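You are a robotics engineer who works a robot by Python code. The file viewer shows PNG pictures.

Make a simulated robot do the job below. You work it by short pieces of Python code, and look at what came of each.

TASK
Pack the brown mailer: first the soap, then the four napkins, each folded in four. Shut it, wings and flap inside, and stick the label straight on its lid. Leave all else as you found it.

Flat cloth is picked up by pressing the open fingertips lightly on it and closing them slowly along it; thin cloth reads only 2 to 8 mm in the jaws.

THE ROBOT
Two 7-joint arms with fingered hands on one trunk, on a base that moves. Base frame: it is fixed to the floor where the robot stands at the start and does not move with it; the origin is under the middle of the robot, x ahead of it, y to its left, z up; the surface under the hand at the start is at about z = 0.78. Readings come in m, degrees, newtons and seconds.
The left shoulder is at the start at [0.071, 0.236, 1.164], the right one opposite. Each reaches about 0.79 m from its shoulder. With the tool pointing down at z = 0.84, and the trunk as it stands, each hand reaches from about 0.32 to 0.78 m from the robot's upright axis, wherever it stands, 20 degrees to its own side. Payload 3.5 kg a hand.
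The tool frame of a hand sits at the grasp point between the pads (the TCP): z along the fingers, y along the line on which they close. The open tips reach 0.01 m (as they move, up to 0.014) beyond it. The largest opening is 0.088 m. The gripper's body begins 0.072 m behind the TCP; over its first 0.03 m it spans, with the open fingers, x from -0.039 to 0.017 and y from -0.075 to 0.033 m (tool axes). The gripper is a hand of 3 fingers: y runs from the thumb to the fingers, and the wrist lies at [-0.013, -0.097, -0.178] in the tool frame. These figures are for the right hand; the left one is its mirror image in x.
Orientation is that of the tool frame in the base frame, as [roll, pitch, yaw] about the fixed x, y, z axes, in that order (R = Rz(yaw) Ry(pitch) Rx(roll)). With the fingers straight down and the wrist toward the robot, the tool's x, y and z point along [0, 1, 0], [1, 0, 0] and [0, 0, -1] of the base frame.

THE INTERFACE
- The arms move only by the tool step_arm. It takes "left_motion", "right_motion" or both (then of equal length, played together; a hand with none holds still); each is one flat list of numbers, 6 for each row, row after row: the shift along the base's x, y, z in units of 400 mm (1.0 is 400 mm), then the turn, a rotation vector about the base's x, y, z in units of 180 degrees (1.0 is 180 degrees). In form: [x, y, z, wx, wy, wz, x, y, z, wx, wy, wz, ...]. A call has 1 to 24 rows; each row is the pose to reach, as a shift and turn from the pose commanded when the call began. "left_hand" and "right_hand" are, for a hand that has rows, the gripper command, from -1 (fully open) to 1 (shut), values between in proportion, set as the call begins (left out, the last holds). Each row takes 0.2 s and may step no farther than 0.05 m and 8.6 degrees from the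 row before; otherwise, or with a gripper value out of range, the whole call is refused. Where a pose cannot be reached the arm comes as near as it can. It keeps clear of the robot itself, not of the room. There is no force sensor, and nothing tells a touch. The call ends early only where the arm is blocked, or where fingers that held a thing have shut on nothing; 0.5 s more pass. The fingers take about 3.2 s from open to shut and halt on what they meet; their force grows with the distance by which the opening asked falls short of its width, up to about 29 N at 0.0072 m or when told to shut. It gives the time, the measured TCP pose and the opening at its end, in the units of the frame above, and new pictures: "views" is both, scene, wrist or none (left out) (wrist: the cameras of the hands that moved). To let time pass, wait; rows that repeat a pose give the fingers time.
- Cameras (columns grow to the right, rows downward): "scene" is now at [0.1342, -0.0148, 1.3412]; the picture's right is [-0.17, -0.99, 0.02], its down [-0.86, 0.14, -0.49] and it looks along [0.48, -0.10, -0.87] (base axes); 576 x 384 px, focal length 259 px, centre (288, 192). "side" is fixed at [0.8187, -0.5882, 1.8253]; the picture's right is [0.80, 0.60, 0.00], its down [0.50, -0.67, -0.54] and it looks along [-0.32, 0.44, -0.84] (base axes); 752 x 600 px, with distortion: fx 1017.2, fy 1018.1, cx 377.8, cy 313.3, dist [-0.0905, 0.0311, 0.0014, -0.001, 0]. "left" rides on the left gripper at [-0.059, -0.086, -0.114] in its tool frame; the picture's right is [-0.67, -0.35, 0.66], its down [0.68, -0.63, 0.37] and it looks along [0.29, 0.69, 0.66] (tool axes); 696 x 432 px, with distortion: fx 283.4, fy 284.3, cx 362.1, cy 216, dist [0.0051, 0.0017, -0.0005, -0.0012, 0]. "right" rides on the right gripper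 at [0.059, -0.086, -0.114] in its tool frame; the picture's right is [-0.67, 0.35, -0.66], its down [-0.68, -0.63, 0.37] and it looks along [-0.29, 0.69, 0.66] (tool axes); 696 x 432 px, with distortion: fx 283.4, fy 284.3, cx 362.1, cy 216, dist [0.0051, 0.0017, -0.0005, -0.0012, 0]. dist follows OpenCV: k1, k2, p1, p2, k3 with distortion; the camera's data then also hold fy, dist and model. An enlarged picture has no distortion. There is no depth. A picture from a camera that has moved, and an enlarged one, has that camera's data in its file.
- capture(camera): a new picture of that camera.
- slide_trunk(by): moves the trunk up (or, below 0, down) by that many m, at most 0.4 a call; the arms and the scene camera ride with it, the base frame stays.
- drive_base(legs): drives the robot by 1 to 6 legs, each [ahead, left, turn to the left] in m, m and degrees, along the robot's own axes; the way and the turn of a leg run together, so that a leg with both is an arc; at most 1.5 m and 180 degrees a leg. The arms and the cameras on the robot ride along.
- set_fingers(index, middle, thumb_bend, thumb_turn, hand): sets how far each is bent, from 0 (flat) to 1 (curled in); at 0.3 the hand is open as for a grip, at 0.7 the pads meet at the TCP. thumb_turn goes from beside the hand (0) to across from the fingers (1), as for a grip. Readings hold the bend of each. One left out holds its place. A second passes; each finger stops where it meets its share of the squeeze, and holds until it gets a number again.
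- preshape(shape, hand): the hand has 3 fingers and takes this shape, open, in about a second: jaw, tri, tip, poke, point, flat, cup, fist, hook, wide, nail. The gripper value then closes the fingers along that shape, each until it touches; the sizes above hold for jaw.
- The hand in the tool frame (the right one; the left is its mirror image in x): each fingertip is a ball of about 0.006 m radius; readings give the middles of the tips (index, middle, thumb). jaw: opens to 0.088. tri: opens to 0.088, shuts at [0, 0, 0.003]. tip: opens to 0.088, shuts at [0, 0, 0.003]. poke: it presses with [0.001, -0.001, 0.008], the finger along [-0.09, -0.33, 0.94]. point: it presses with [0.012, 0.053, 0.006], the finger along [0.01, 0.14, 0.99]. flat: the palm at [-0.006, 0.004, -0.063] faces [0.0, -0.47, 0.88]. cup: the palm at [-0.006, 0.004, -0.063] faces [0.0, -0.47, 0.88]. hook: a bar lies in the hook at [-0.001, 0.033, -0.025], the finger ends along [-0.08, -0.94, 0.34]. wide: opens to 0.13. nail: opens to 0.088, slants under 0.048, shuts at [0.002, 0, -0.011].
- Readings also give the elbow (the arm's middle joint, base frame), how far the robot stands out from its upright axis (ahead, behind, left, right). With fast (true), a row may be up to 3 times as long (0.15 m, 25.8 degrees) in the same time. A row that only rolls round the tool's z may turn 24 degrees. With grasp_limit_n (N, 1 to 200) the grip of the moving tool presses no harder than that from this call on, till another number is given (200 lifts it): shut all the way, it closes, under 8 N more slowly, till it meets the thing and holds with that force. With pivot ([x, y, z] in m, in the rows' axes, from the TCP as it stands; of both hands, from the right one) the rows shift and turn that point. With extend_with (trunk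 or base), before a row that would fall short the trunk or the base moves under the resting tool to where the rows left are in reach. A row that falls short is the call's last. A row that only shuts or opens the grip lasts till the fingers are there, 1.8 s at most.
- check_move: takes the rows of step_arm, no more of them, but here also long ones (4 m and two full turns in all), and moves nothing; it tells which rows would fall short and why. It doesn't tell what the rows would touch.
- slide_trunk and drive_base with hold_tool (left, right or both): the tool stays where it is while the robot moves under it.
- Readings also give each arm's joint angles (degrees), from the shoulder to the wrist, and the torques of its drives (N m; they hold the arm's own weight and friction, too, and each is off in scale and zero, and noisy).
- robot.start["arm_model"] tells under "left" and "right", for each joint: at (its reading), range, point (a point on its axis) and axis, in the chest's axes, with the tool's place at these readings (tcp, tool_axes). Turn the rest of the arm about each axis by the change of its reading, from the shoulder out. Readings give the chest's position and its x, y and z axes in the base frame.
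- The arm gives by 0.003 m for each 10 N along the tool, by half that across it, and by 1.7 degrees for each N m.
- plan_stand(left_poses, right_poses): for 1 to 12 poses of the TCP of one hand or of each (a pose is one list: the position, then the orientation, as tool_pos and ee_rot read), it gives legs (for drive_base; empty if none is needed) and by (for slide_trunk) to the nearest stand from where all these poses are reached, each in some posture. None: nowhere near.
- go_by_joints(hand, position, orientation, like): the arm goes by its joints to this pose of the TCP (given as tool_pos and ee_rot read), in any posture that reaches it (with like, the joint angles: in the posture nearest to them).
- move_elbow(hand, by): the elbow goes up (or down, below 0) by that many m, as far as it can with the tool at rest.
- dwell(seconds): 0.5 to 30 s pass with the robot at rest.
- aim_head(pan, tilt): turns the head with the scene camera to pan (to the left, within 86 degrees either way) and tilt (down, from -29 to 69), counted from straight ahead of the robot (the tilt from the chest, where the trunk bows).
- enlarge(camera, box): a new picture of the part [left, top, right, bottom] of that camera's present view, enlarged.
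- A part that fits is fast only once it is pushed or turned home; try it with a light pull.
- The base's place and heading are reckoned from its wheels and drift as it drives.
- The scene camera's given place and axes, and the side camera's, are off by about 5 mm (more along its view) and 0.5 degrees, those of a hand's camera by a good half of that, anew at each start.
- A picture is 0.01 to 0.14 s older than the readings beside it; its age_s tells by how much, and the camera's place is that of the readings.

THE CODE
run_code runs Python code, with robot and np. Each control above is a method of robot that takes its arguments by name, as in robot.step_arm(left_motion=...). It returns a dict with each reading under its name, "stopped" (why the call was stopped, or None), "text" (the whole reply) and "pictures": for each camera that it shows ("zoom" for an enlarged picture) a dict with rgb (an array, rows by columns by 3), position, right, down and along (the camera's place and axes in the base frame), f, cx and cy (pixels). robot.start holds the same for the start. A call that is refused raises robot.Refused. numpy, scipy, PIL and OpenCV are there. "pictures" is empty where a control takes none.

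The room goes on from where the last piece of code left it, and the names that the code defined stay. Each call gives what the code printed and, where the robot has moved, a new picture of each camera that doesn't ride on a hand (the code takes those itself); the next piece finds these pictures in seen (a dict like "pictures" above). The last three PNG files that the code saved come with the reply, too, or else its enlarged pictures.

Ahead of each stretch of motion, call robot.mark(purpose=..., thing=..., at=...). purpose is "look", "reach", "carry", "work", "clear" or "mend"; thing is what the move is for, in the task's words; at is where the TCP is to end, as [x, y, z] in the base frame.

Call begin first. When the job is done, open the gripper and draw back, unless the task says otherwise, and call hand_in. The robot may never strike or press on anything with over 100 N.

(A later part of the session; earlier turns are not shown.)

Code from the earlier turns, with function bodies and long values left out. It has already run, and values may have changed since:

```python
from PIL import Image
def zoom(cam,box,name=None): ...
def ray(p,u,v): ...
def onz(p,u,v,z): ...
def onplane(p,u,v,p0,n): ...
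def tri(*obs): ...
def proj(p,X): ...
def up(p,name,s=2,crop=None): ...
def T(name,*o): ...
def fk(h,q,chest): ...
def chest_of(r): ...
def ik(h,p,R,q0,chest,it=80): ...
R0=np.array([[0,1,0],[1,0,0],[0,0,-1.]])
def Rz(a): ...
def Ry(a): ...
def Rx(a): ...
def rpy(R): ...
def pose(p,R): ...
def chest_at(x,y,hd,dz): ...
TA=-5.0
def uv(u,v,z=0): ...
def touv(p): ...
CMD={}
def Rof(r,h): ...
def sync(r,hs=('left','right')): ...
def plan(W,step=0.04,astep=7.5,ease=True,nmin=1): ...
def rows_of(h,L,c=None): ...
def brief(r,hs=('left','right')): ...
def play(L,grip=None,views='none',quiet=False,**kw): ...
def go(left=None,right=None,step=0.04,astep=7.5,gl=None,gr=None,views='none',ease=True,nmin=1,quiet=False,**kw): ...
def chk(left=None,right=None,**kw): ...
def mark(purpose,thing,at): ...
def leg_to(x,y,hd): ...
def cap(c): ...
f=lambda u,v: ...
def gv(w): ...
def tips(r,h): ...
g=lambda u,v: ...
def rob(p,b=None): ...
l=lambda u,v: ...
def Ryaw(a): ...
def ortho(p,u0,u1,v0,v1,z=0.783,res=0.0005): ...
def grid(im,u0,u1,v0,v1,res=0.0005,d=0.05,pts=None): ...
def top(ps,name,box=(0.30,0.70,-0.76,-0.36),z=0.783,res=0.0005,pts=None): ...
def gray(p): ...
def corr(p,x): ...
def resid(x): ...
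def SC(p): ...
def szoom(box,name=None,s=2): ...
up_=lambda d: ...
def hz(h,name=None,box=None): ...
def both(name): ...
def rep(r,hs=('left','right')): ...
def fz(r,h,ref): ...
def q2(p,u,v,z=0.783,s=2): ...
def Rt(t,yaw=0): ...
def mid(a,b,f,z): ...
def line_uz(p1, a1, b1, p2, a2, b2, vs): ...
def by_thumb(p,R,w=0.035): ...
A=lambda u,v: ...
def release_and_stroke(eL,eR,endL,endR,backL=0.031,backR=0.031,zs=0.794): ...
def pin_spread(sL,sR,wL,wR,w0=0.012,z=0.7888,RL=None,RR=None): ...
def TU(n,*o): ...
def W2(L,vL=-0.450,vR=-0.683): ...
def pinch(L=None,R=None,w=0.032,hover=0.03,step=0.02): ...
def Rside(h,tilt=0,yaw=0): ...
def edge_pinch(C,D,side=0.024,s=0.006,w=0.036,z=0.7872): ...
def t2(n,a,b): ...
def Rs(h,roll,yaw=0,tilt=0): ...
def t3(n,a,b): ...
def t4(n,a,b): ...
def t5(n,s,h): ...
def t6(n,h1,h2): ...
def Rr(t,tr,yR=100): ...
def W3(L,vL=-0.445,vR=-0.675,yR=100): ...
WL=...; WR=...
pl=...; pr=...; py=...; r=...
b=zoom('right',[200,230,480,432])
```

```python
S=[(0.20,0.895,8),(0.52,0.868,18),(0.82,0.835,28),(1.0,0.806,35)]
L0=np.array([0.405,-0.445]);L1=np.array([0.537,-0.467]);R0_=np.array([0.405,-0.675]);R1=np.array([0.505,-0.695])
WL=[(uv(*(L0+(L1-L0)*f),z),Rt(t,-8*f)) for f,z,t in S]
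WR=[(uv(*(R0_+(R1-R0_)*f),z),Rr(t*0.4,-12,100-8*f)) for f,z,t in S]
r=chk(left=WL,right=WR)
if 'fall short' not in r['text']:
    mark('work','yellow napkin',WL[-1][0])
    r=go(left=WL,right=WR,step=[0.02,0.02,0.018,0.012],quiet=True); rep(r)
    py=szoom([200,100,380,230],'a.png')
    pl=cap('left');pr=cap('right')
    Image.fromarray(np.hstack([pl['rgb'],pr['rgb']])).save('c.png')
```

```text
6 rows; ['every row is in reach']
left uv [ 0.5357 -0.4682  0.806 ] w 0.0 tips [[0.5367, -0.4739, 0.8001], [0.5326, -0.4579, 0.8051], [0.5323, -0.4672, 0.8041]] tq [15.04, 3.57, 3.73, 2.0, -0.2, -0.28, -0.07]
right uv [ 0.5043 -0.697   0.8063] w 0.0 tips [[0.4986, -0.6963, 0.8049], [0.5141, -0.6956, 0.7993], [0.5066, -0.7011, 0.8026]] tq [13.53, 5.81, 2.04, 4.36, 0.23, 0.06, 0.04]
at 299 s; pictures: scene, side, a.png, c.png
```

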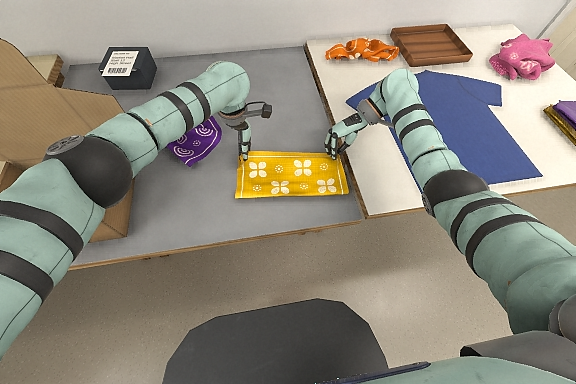

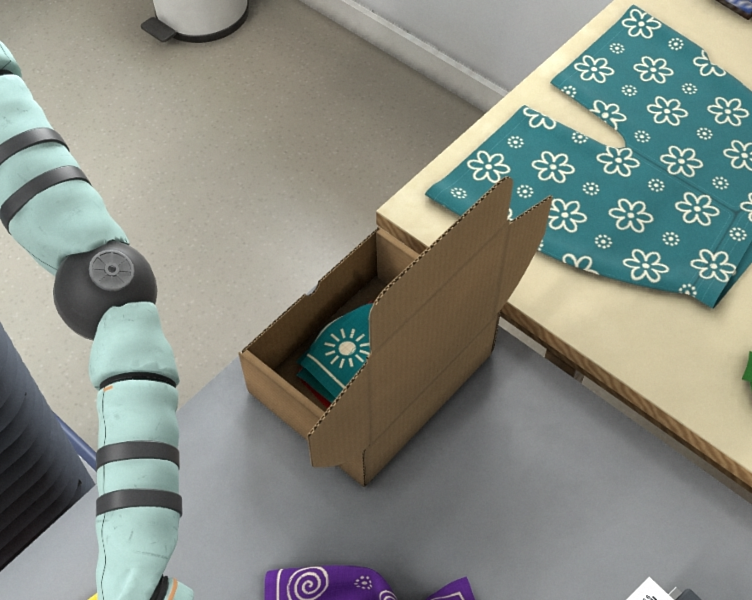

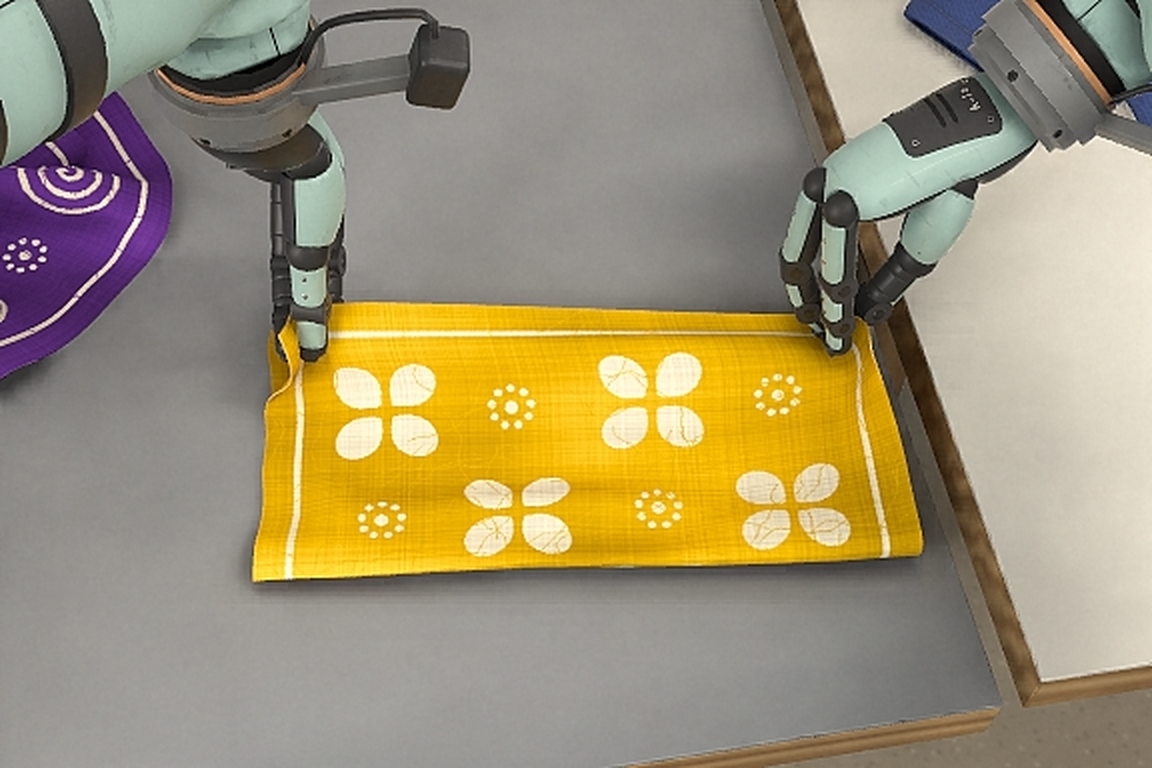

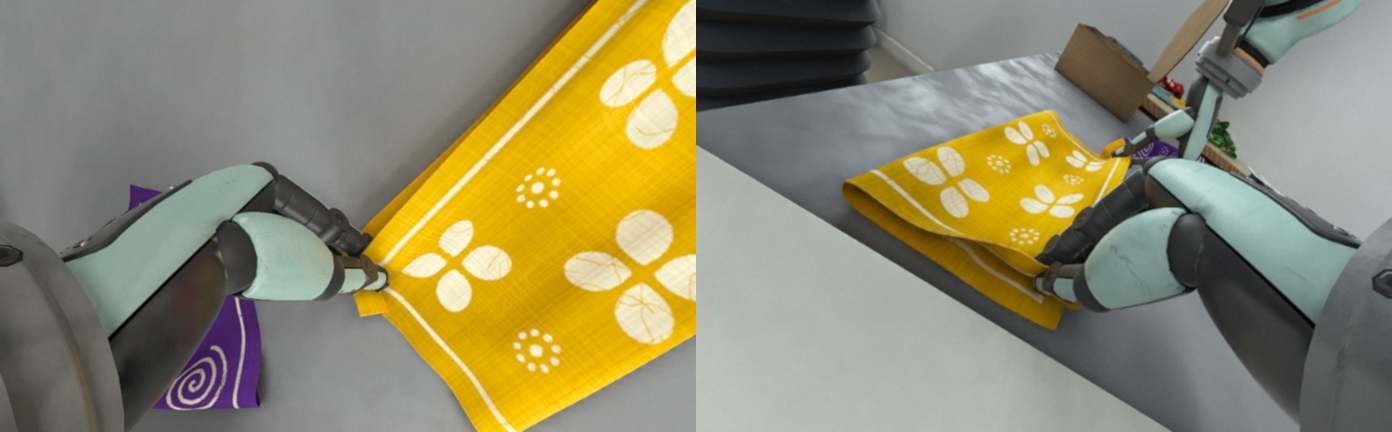

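```python
pL,RL=CMD['left'];pR,RR=CMD['right']
mark('clear','yellow napkin',pL+uv(0.02,0.01,0.06))
r=go(left=[(pL+uv(0.004,0,0.003),RL)],right=[(pR+uv(0.004,-0.002,0.002),RR)],gl=gv(0.026),gr=gv(0.026),nmin=5,quiet=True)
r=go(left=[(pL+uv(0.022,0.004,0.018),RL),(pL+uv(0.02,-0.01,0.075),Rt(18,-30))],right=[(pR+uv(0.012,-0.012,0.025),RR),(pR+uv(-0.01,-0.04,0.09),Rr(3,-8,70))],step=[0.012,0.03],quiet=True); rep(r)
py=szoom([200,100,380,230],'a.png')
top(py,'b.png',box=(0.33,0.62,-0.76,-0.36),z=0.785)
```

```text
left uv [ 0.5564 -0.4786  0.8817] w 0.0264 tips [[0.5691, -0.4917, 0.8729], [0.576, -0.479, 0.8732], [0.5384, -0.4686, 0.8855]] tq [15.51, 2.23, 5.65, 1.79, 0.05, 0.13, 0.01]
right uv [ 0.4937 -0.7367  0.8965] w 0.0264 tips [[0.496, -0.7175, 0.8966], [0.5087, -0.7217, 0.8949], [0.4873, -0.7555, 0.8919]] tq [11.36, 5.71, 3.08, 4.34, 0.42, 0.4, 0.05]
at 304 s; pictures: scene, side, a.png, b.png
```

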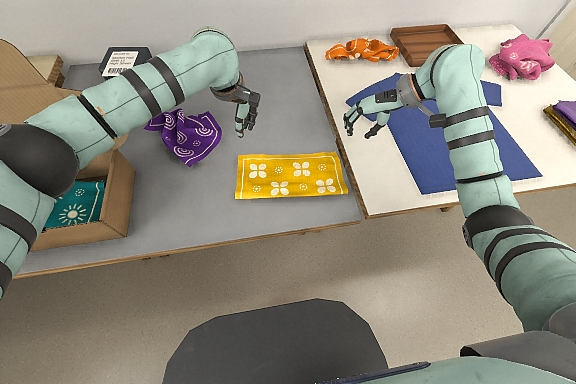

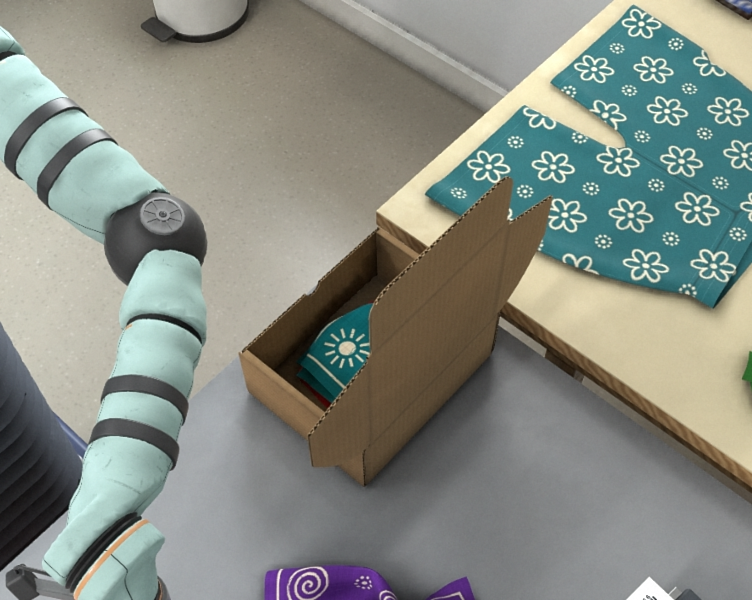

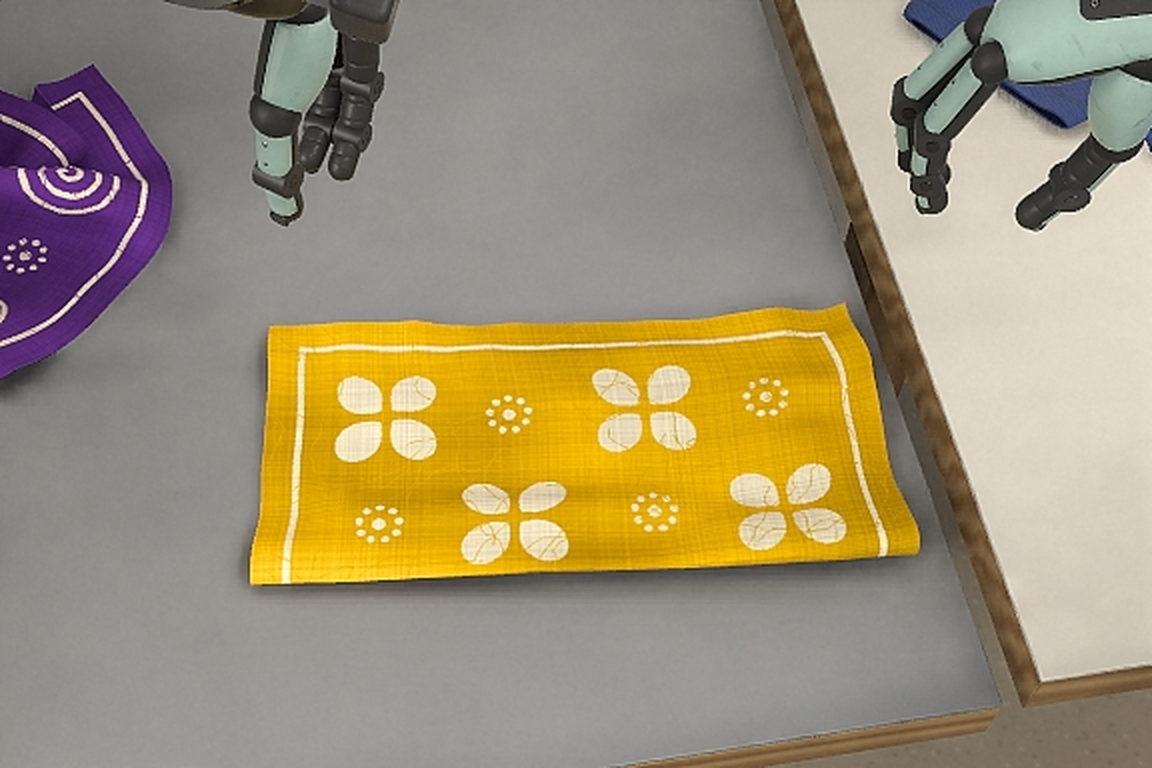

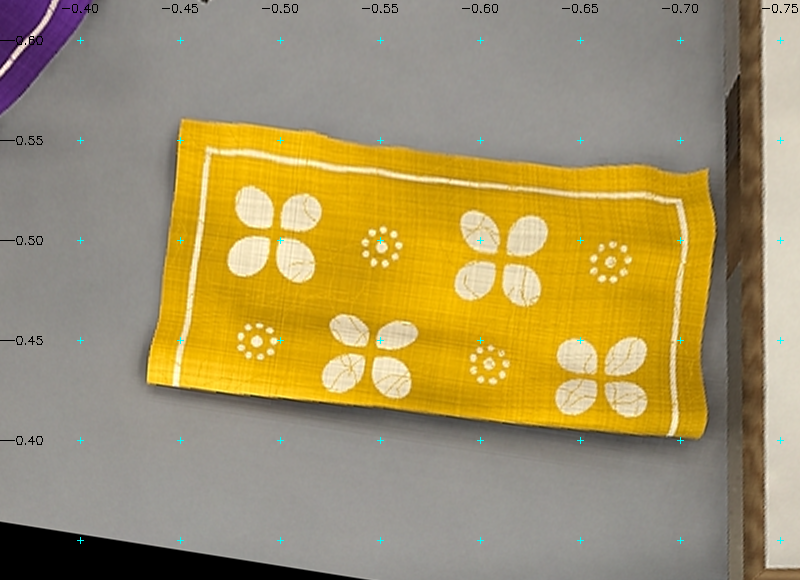

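```python
P=uv(0.477,-0.577,0.789); Q=Ryaw(-96)
e=(uv(0.40,-0.78,0.97),Rt(0,20))
WL=[(uv(0.51,-0.54,0.865),Rt(8,-68)),(P+up_(0.04),Q),(P+up_(0.012),Q),(P,Q)]
WR=[(uv(0.44,-0.765,0.945),Rt(0,42)),e,e,e]
r=chk(left=WL,right=WR)
if 'fall short' not in r['text']:
    mark('reach','yellow napkin',P)
    r=go(left=WL,right=WR,step=[0.04,0.04,0.02,0.007],gl=gv(0.04),quiet=True); rep(r,['left'])
    for _ in range(2):
        r=go(left=[(P,Q)],gl=1,quiet=True,grasp_limit_n=7)
        if r['left_width']<0.006: break
    rep(r,['left'])
    mark('work','yellow napkin',P+up_(0.07))
    r=go(left=[(P+up_(0.02),Q),(P+up_(0.07),Q)],step=[0.01,0.02],gl=1,grasp_limit_n=15,quiet=True); rep(r,['left'])
    p=szoom([190,100,390,230],'a.png')
    pl=cap('left');pr=cap('right')
    Image.fromarray(np.hstack([pl['rgb'],pr['rgb']])).save('c.png')
```

```text
12 rows; ['every row is in reach']
left uv [ 0.4755 -0.5785  0.7907] w 0.0397 tips [[0.4674, -0.6039, 0.7872], [0.4817, -0.6061, 0.7879], [0.4777, -0.5515, 0.7871]] tq [12.67, 1.41, 3.94, 2.57, -0.06, 0.03, 0.0]
left uv [ 0.4757 -0.5778  0.792 ] w 0.0 tips [[0.4683, -0.5796, 0.7882], [0.4856, -0.5818, 0.7873], [0.4767, -0.569, 0.7882]] tq [11.88, -0.07, 3.39, 1.89, 0.05, 0.06, -0.07]
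left uv [ 0.4757 -0.5786  0.8605] w 0.0 tips [[0.4687, -0.5803, 0.8571], [0.4855, -0.5823, 0.8562], [0.4782, -0.5717, 0.8574]] tq [14.3, 1.41, 5.09, 3.16, 0.33, 0.28, 0.04]
at 312 s; pictures: scene, side, a.png, c.png
```

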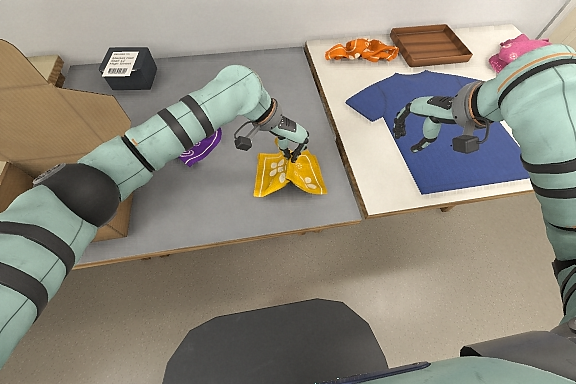

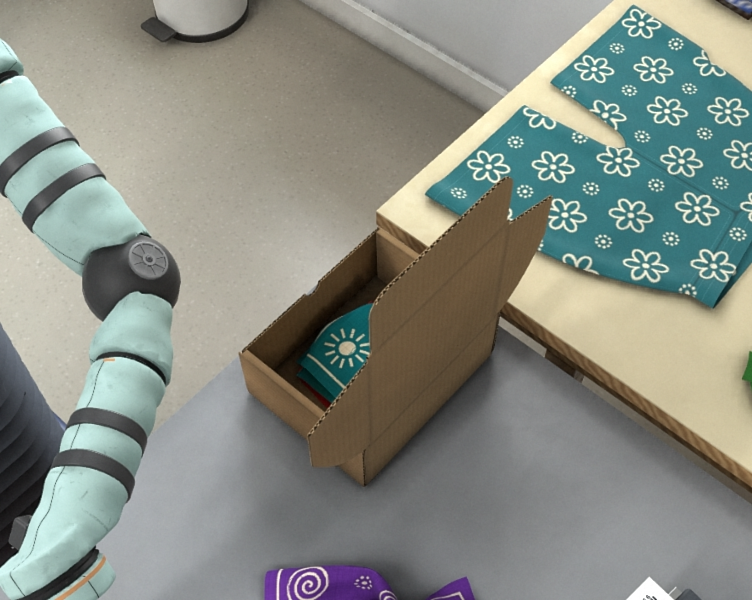

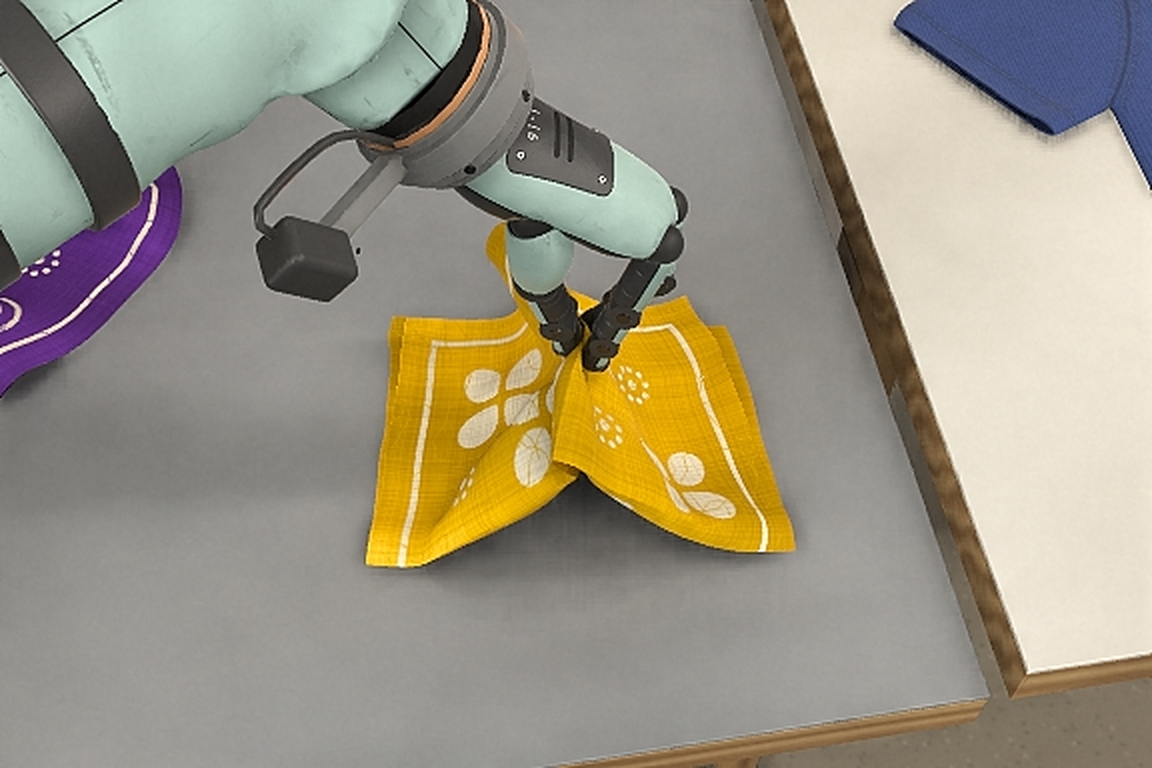

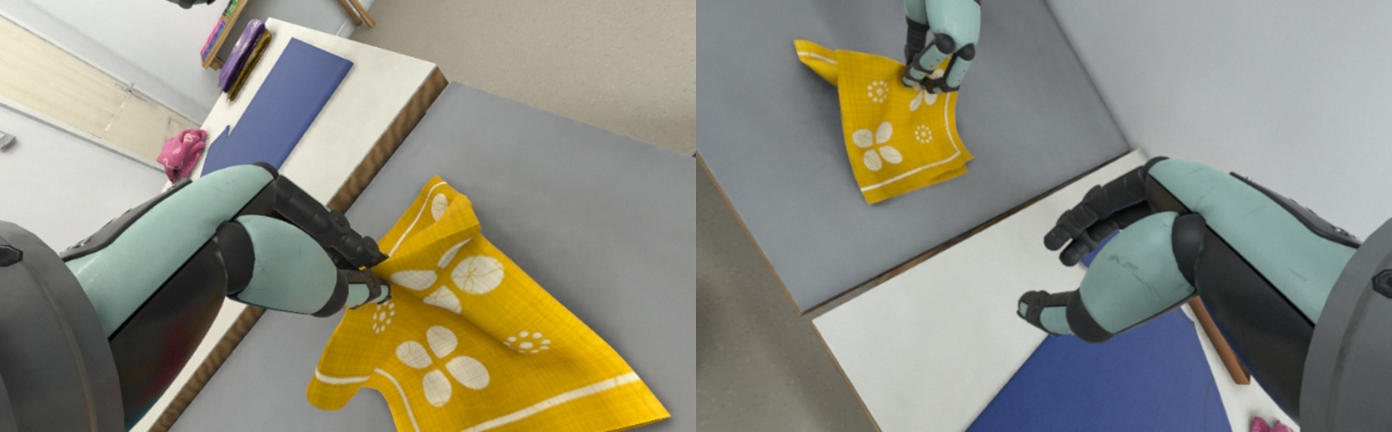

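```python
mark('carry','yellow napkin',uv(0.46,-0.45,1.03))
r=go(left=[(P+up_(0.14),Q),(uv(0.44,-0.56,0.985),Ryaw(-93)),(uv(0.40,-0.52,1.03),Ryaw(-90))],step=[0.025,0.03,0.03],quiet=True); rep(r,['left'])
b=uv(0.04,-0.42,0)
r=robot.drive_base(legs=[leg_to(b[0],b[1],-5.0)]); sync(r); print(r['robot x, y, heading'],r['stopped']); rep(r)
p=szoom([90,90,370,290],'a.png')
pl=cap('left');pr=cap('right')
Image.fromarray(np.hstack([pl['rgb'],pr['rgb']])).save('c.png')
```

```text
left uv [ 0.3988 -0.5215  1.0305] w 0.0 tips [[0.392, -0.5239, 1.0271], [0.4089, -0.5242, 1.0262], [0.4005, -0.5144, 1.0274]] tq [13.36, 2.11, 6.39, 0.51, 0.2, 0.3, -0.1]
[0.0019, -0.4218, -4.9] None
left uv [ 0.4593 -0.46    1.0305] w 0.0 tips [[0.4525, -0.4624, 1.0271], [0.4694, -0.4627, 1.0262], [0.4611, -0.4529, 1.0274]] tq [13.4, 3.07, 6.34, 1.2, 0.08, 0.4, 0.0]
right uv [ 0.4599 -0.7203  0.9703] w 0.0264 tips [[0.4761, -0.7099, 0.9678], [0.4808, -0.7224, 0.9668], [0.441, -0.7277, 0.9683]] tq [6.38, 6.78, 4.24, 2.41, -0.1, 0.34, 0.0]
at 317 s; pictures: scene, side, a.png, c.png
```

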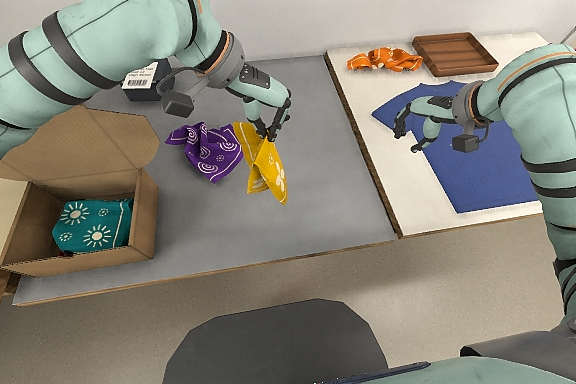

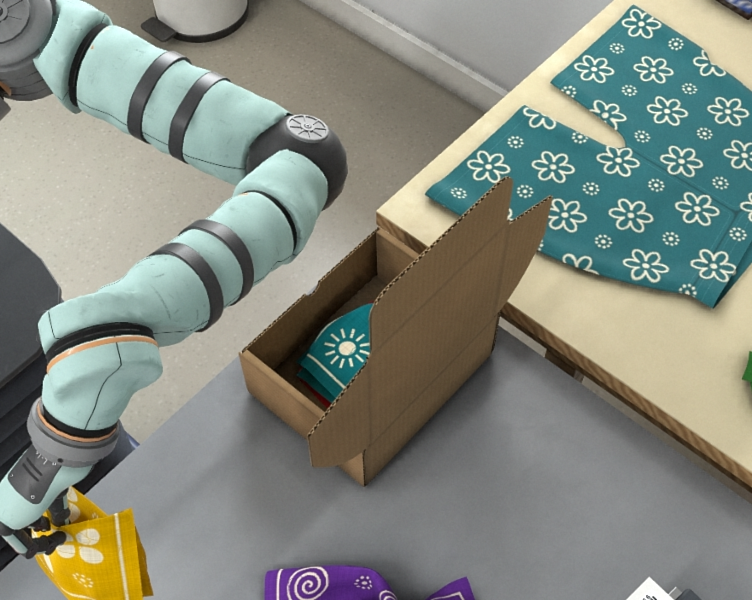

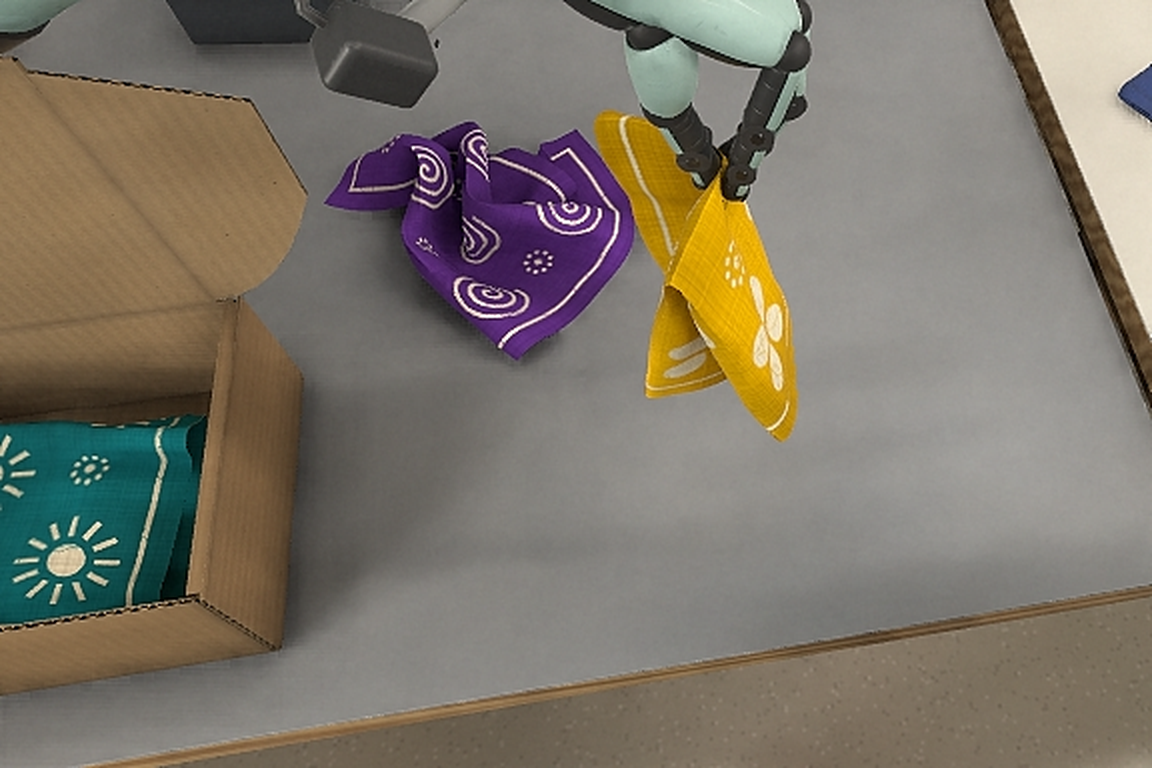

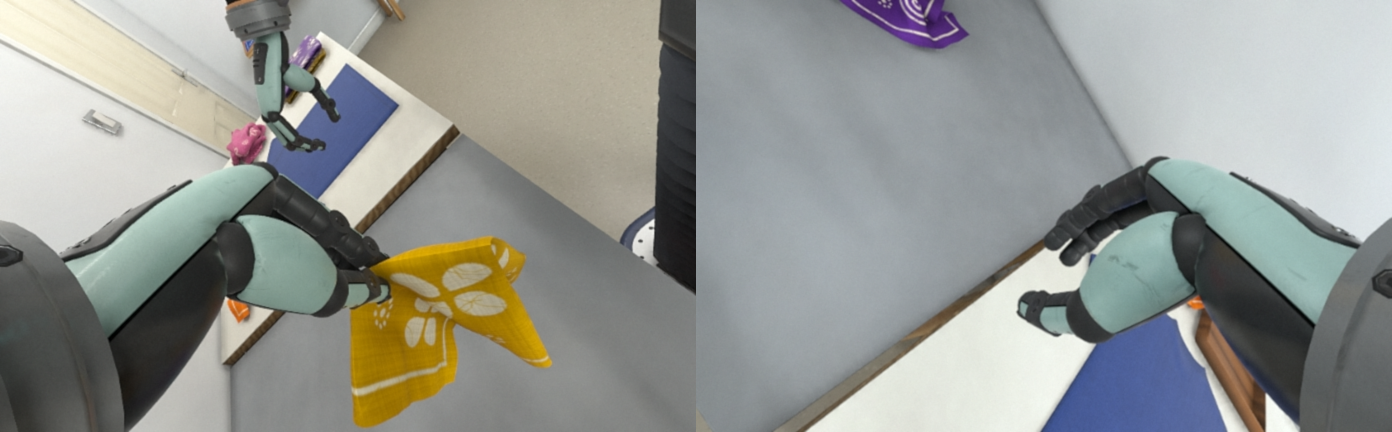

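```python
print(q2(p,197,599,0.868),q2(p,238,298,0.868))
Q=Ryaw(-90)
W=[(uv(0.458,v,z),Q) for v,z in [(-0.30,0.975),(-0.21,0.925),(-0.14,0.893),(-0.08,0.870),(-0.045,0.854),(-0.023,0.84)]]
r=chk(left=W)
if 'fall short' not in r['text']:
    mark('carry','yellow napkin',W[-1][0])
    r=go(left=W,step=[0.035,0.028,0.018,0.015,0.012,0.012],quiet=True); rep(r,['left'])
    p=szoom([0,140,200,290],'a.png')
    pl=cap('left'); up(pl,'b.png',1.5)
```

```text
[ 0.3714 -0.1873  0.868 ] [ 0.5503 -0.1877  0.868 ]
14 rows; every row is in reach
left uv [ 0.4582 -0.0229  0.8395] w 0.0 tips [[0.4514, -0.0253, 0.8361], [0.4683, -0.0257, 0.8352], [0.46, -0.0158, 0.8364]] tq [7.47, 10.45, 6.44, 1.79, 0.44, 0.22, 0.04]
at 325 s; pictures: scene, side, a.png, b.png
```

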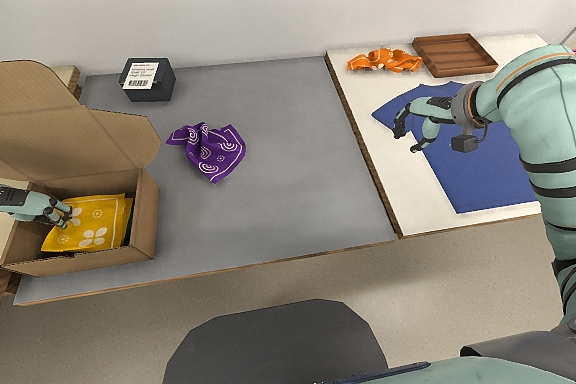

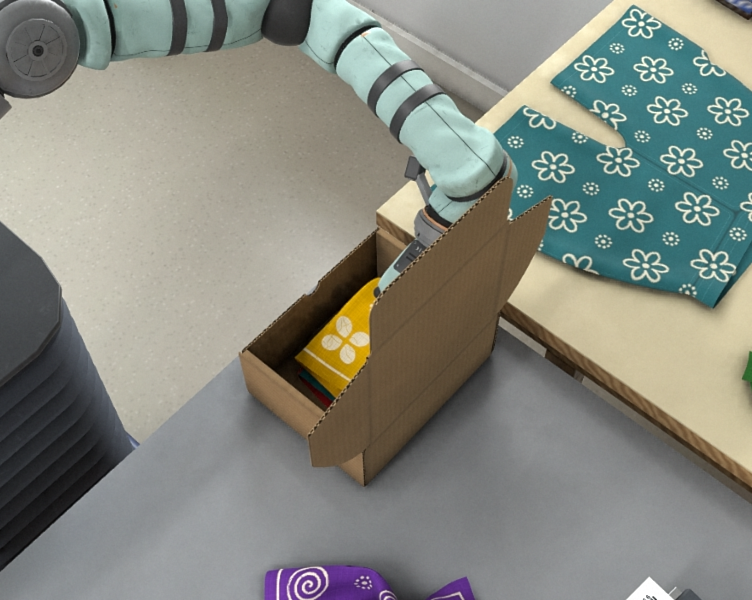

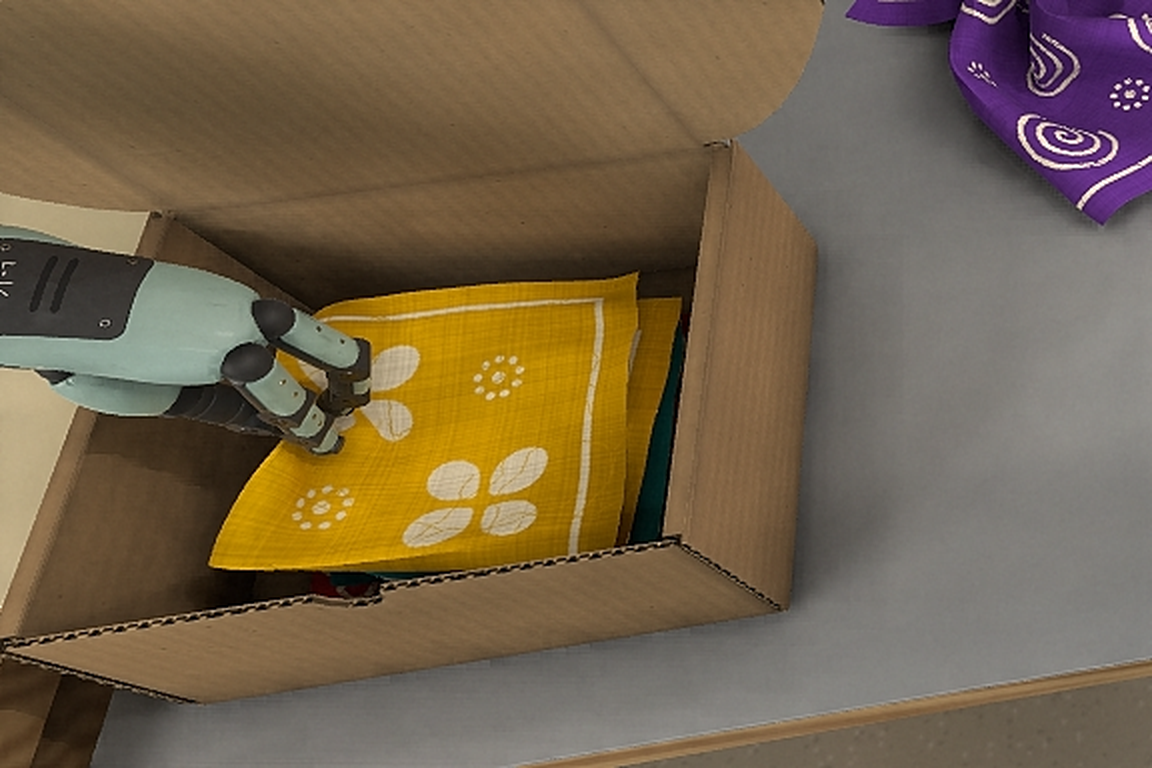

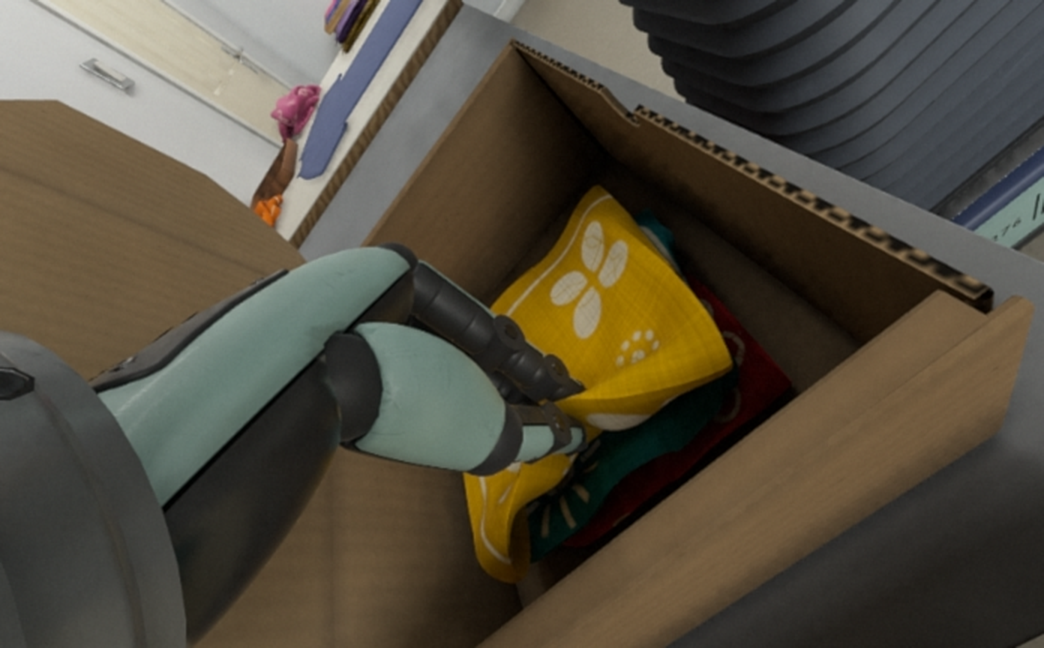

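```python
pp=szoom([158,110,258,190],'a.png')
top(pp,'b.png',box=(0.54,0.80,-0.47,-0.15),z=0.783,res=0.0003)
```

```text
at 325 s; pictures: a.png, b.png
```

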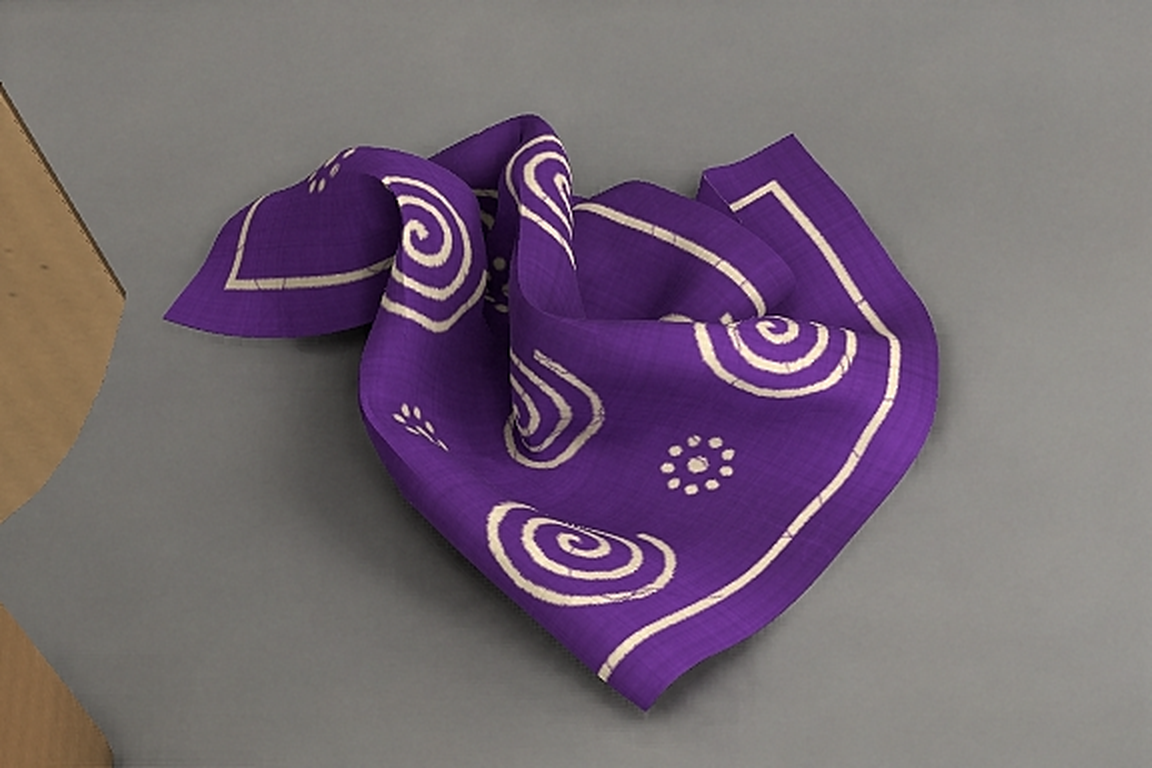

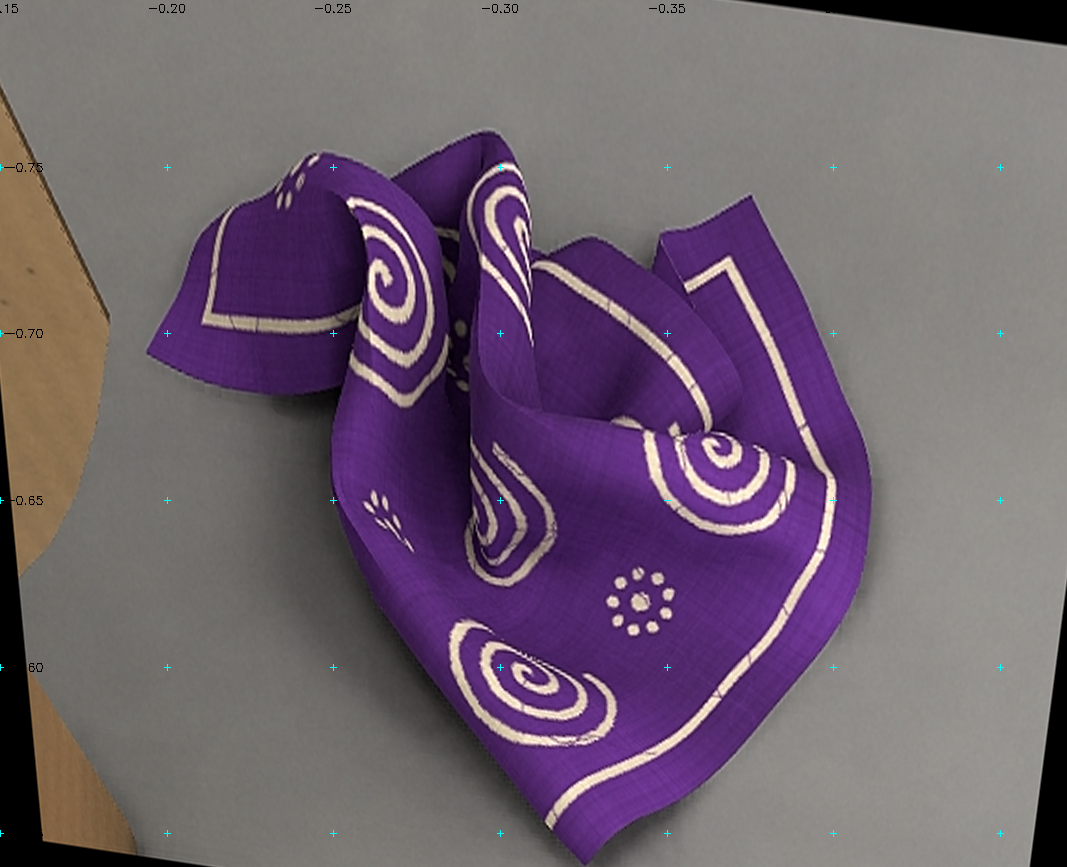

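```python
Q=Ryaw(-90)
P2=np.array([0.741,-0.375]); c=P2+0.029*np.array([-0.905,-0.425])+0.018*np.array([-0.425,0.905])
PP=uv(c[0],c[1],0.7872); QP=Rt(-0.2,25)
WL=[(uv(0.458,-0.025,0.865),Q),(uv(0.455,-0.06,0.915),Q),(uv(0.44,-0.18,0.95),Rs('left',15,-65)),(uv(0.43,-0.29,0.96),Rs('left',35,-40))]
WR=[(uv(0.50,-0.68,0.965),Rt(0,21)),(uv(0.55,-0.61,0.95),Rt(0,22)),(uv(0.64,-0.48,0.90),Rt(0,24)),(PP+up_(0.04),QP)]
r=chk(left=WL+[WL[-1]],right=WR+[(PP,QP)])
if 'fall short' not in r['text']:
    mark('clear','yellow napkin',uv(0.455,-0.06,0.915))
    r=go(left=[(uv(0.458,-0.022,0.837),Q)],gl=gv(0.02),nmin=4,quiet=True)
    mark('reach','purple napkin',PP)
    r=go(left=WL,right=WR,step=[0.025,0.03,0.04,0.04],gr=gv(0.032),quiet=True); rep(r)
    p=szoom([20,150,170,280],'a.png')
    hr=hz('right','c.png')
```

```text
15 rows; ['right hand would fall short: row 15 (row 15: the arm is stretched; short by 0.017 m and 0.0 degrees; the last pose is in reach with the trunk moved by -0.1 m; with extend_with the robot looks for a place from which the rows are in reach)']
at 325 s; pictures: scene, side
```

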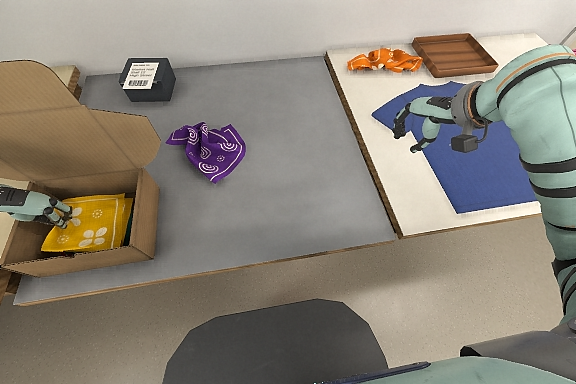

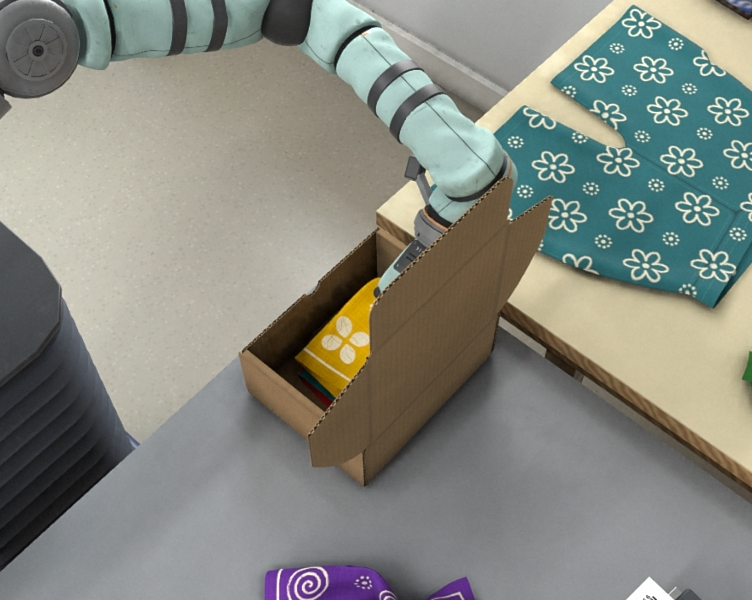

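```python
mark('clear','yellow napkin',uv(0.455,-0.06,0.915))
r=go(left=[(uv(0.458,-0.022,0.837),Q)],gl=gv(0.02),nmin=4,quiet=True)
WL=[(uv(0.458,-0.025,0.865),Q),(uv(0.45,-0.06,0.915),Q),(uv(0.43,-0.18,0.95),Rs('left',15,-65)),(uv(0.41,-0.29,0.96),Rs('left',35,-45))]
WR=[(uv(0.49,-0.68,0.965),Rt(0,21)),(uv(0.54,-0.61,0.95),Rt(0,22)),(uv(0.61,-0.48,0.90),Rt(0,24)),(PP+uv(-0.035,0,0.065),QP)]
r=go(left=WL,right=WR,step=[0.025,0.03,0.04,0.04],gr=gv(0.032),quiet=True); rep(r)
mark('reach','purple napkin',PP)
r=robot.drive_base(legs=[[0.035,0,0]]); sync(r); print(r['robot x, y, heading'],r['stopped']); rep(r)
p=szoom([10,160,160,290],'a.png')
hr=hz('right','c.png',[200,170,440,400])
r=chk(right=[(PP,QP)])
```

```text
left uv [ 0.41   -0.2902  0.9599] w 0.0206 tips [[0.4174, -0.3062, 0.9598], [0.425, -0.2971, 0.9522], [0.3969, -0.2792, 0.9571]] tq [8.41, 6.16, 5.98, 1.54, 0.32, 0.43, -0.05]
right uv [ 0.6727 -0.3713  0.8522] w 0.0319 tips [[0.6911, -0.3573, 0.8489], [0.6963, -0.3699, 0.8488], [0.6518, -0.3816, 0.8498]] tq [15.68, 0.41, 3.17, 4.1, -0.04, 0.36, 0.03]
[0.0379, -0.4244, -4.9] None
left uv [ 0.4468 -0.2901  0.9595] w 0.0206 tips [[0.4541, -0.3061, 0.9594], [0.4617, -0.297, 0.9518], [0.4337, -0.2791, 0.9567]] tq [7.91, 6.67, 6.33, 1.36, 0.25, 0.49, 0.01]
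right uv [ 0.7093 -0.371   0.8514] w 0.0319 tips [[0.7277, -0.357, 0.848], [0.733, -0.3697, 0.8479], [0.6884, -0.3813, 0.8491]] tq [15.03, 1.23, 3.08, 4.39, -0.1, 0.27, 0.05]
3 rows; every row is in reach
at 332 s; pictures: scene, side, a.png, c.png
```

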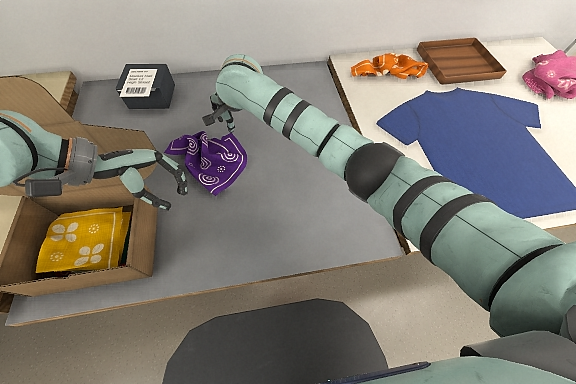

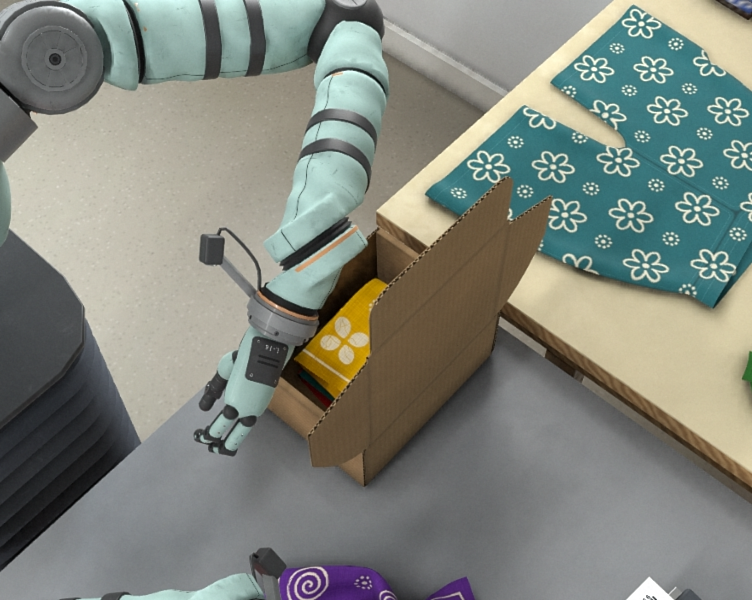

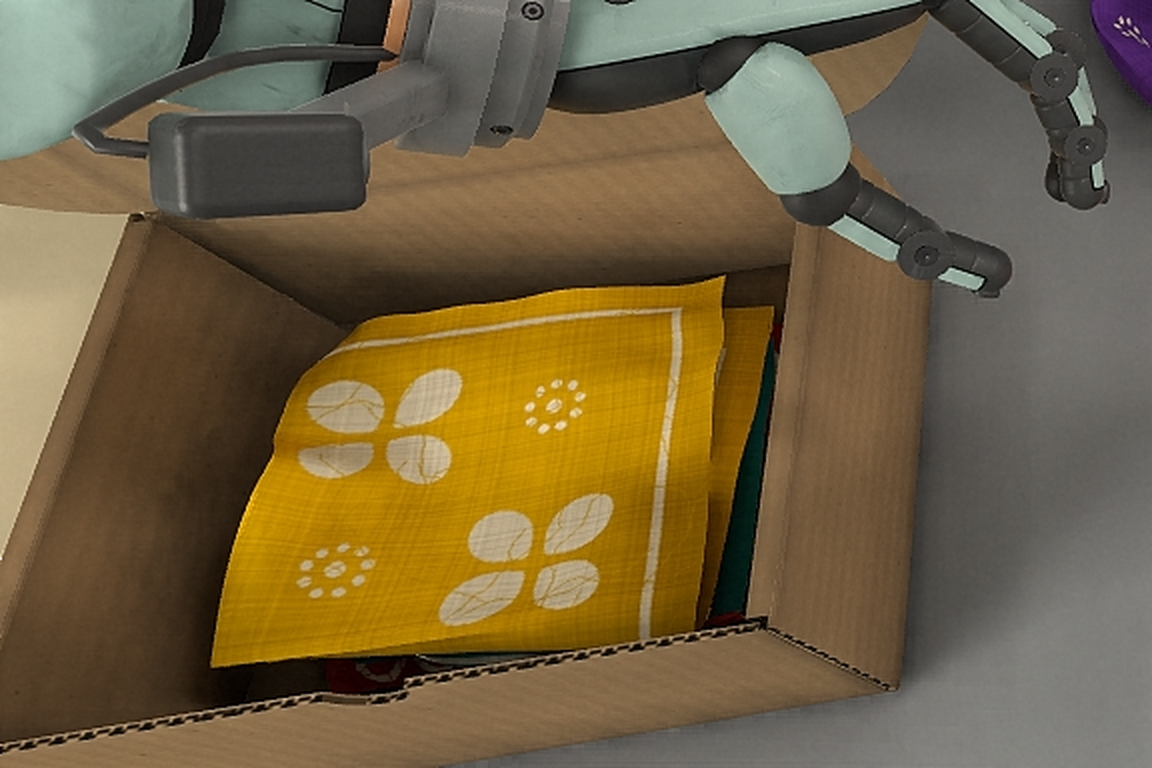

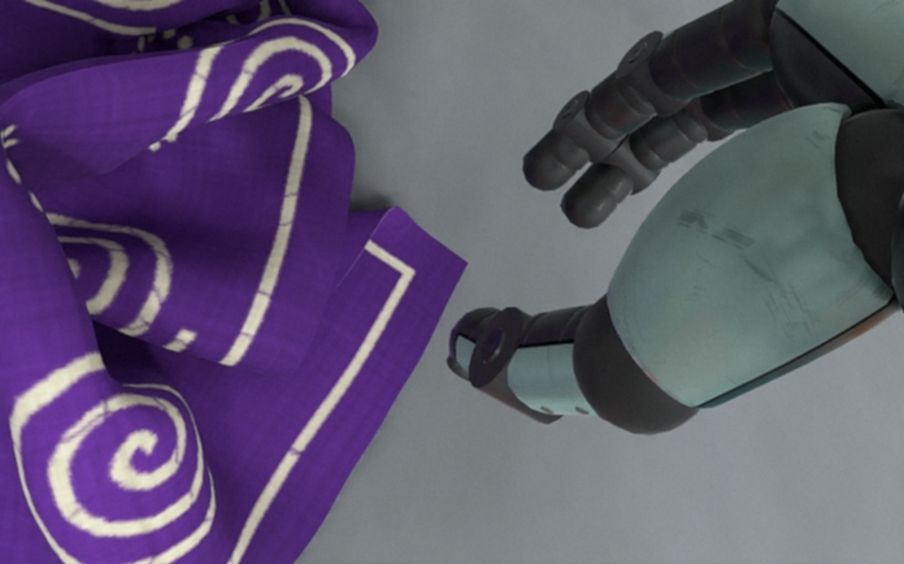

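```python
f=lambda a,b:touv(onz(hr,a/1.3,b/1.3,0.782))[:2]
P2=f(467,263); e1=f(370,440)-P2; e2=f(400,208)-P2; print(P2,e1,e2,f(415,272))
pp=szoom([158,115,258,200])
TU('pleat line end',(hr,232/1.3,364/1.3),(pp,0,0)) if False else None
print([f(*x) for x in [(300,370),(325,300),(365,243)]])
up(pp,'a.png',2)
```

```text
[ 0.7438 -0.3753] [-0.0534 -0.0252] [-0.0129  0.0254] [ 0.7253 -0.3691]
[array([ 0.6825, -0.3751]), array([ 0.6966, -0.3629]), array([ 0.7149, -0.3543])]
at 332 s; pictures: a.png
```

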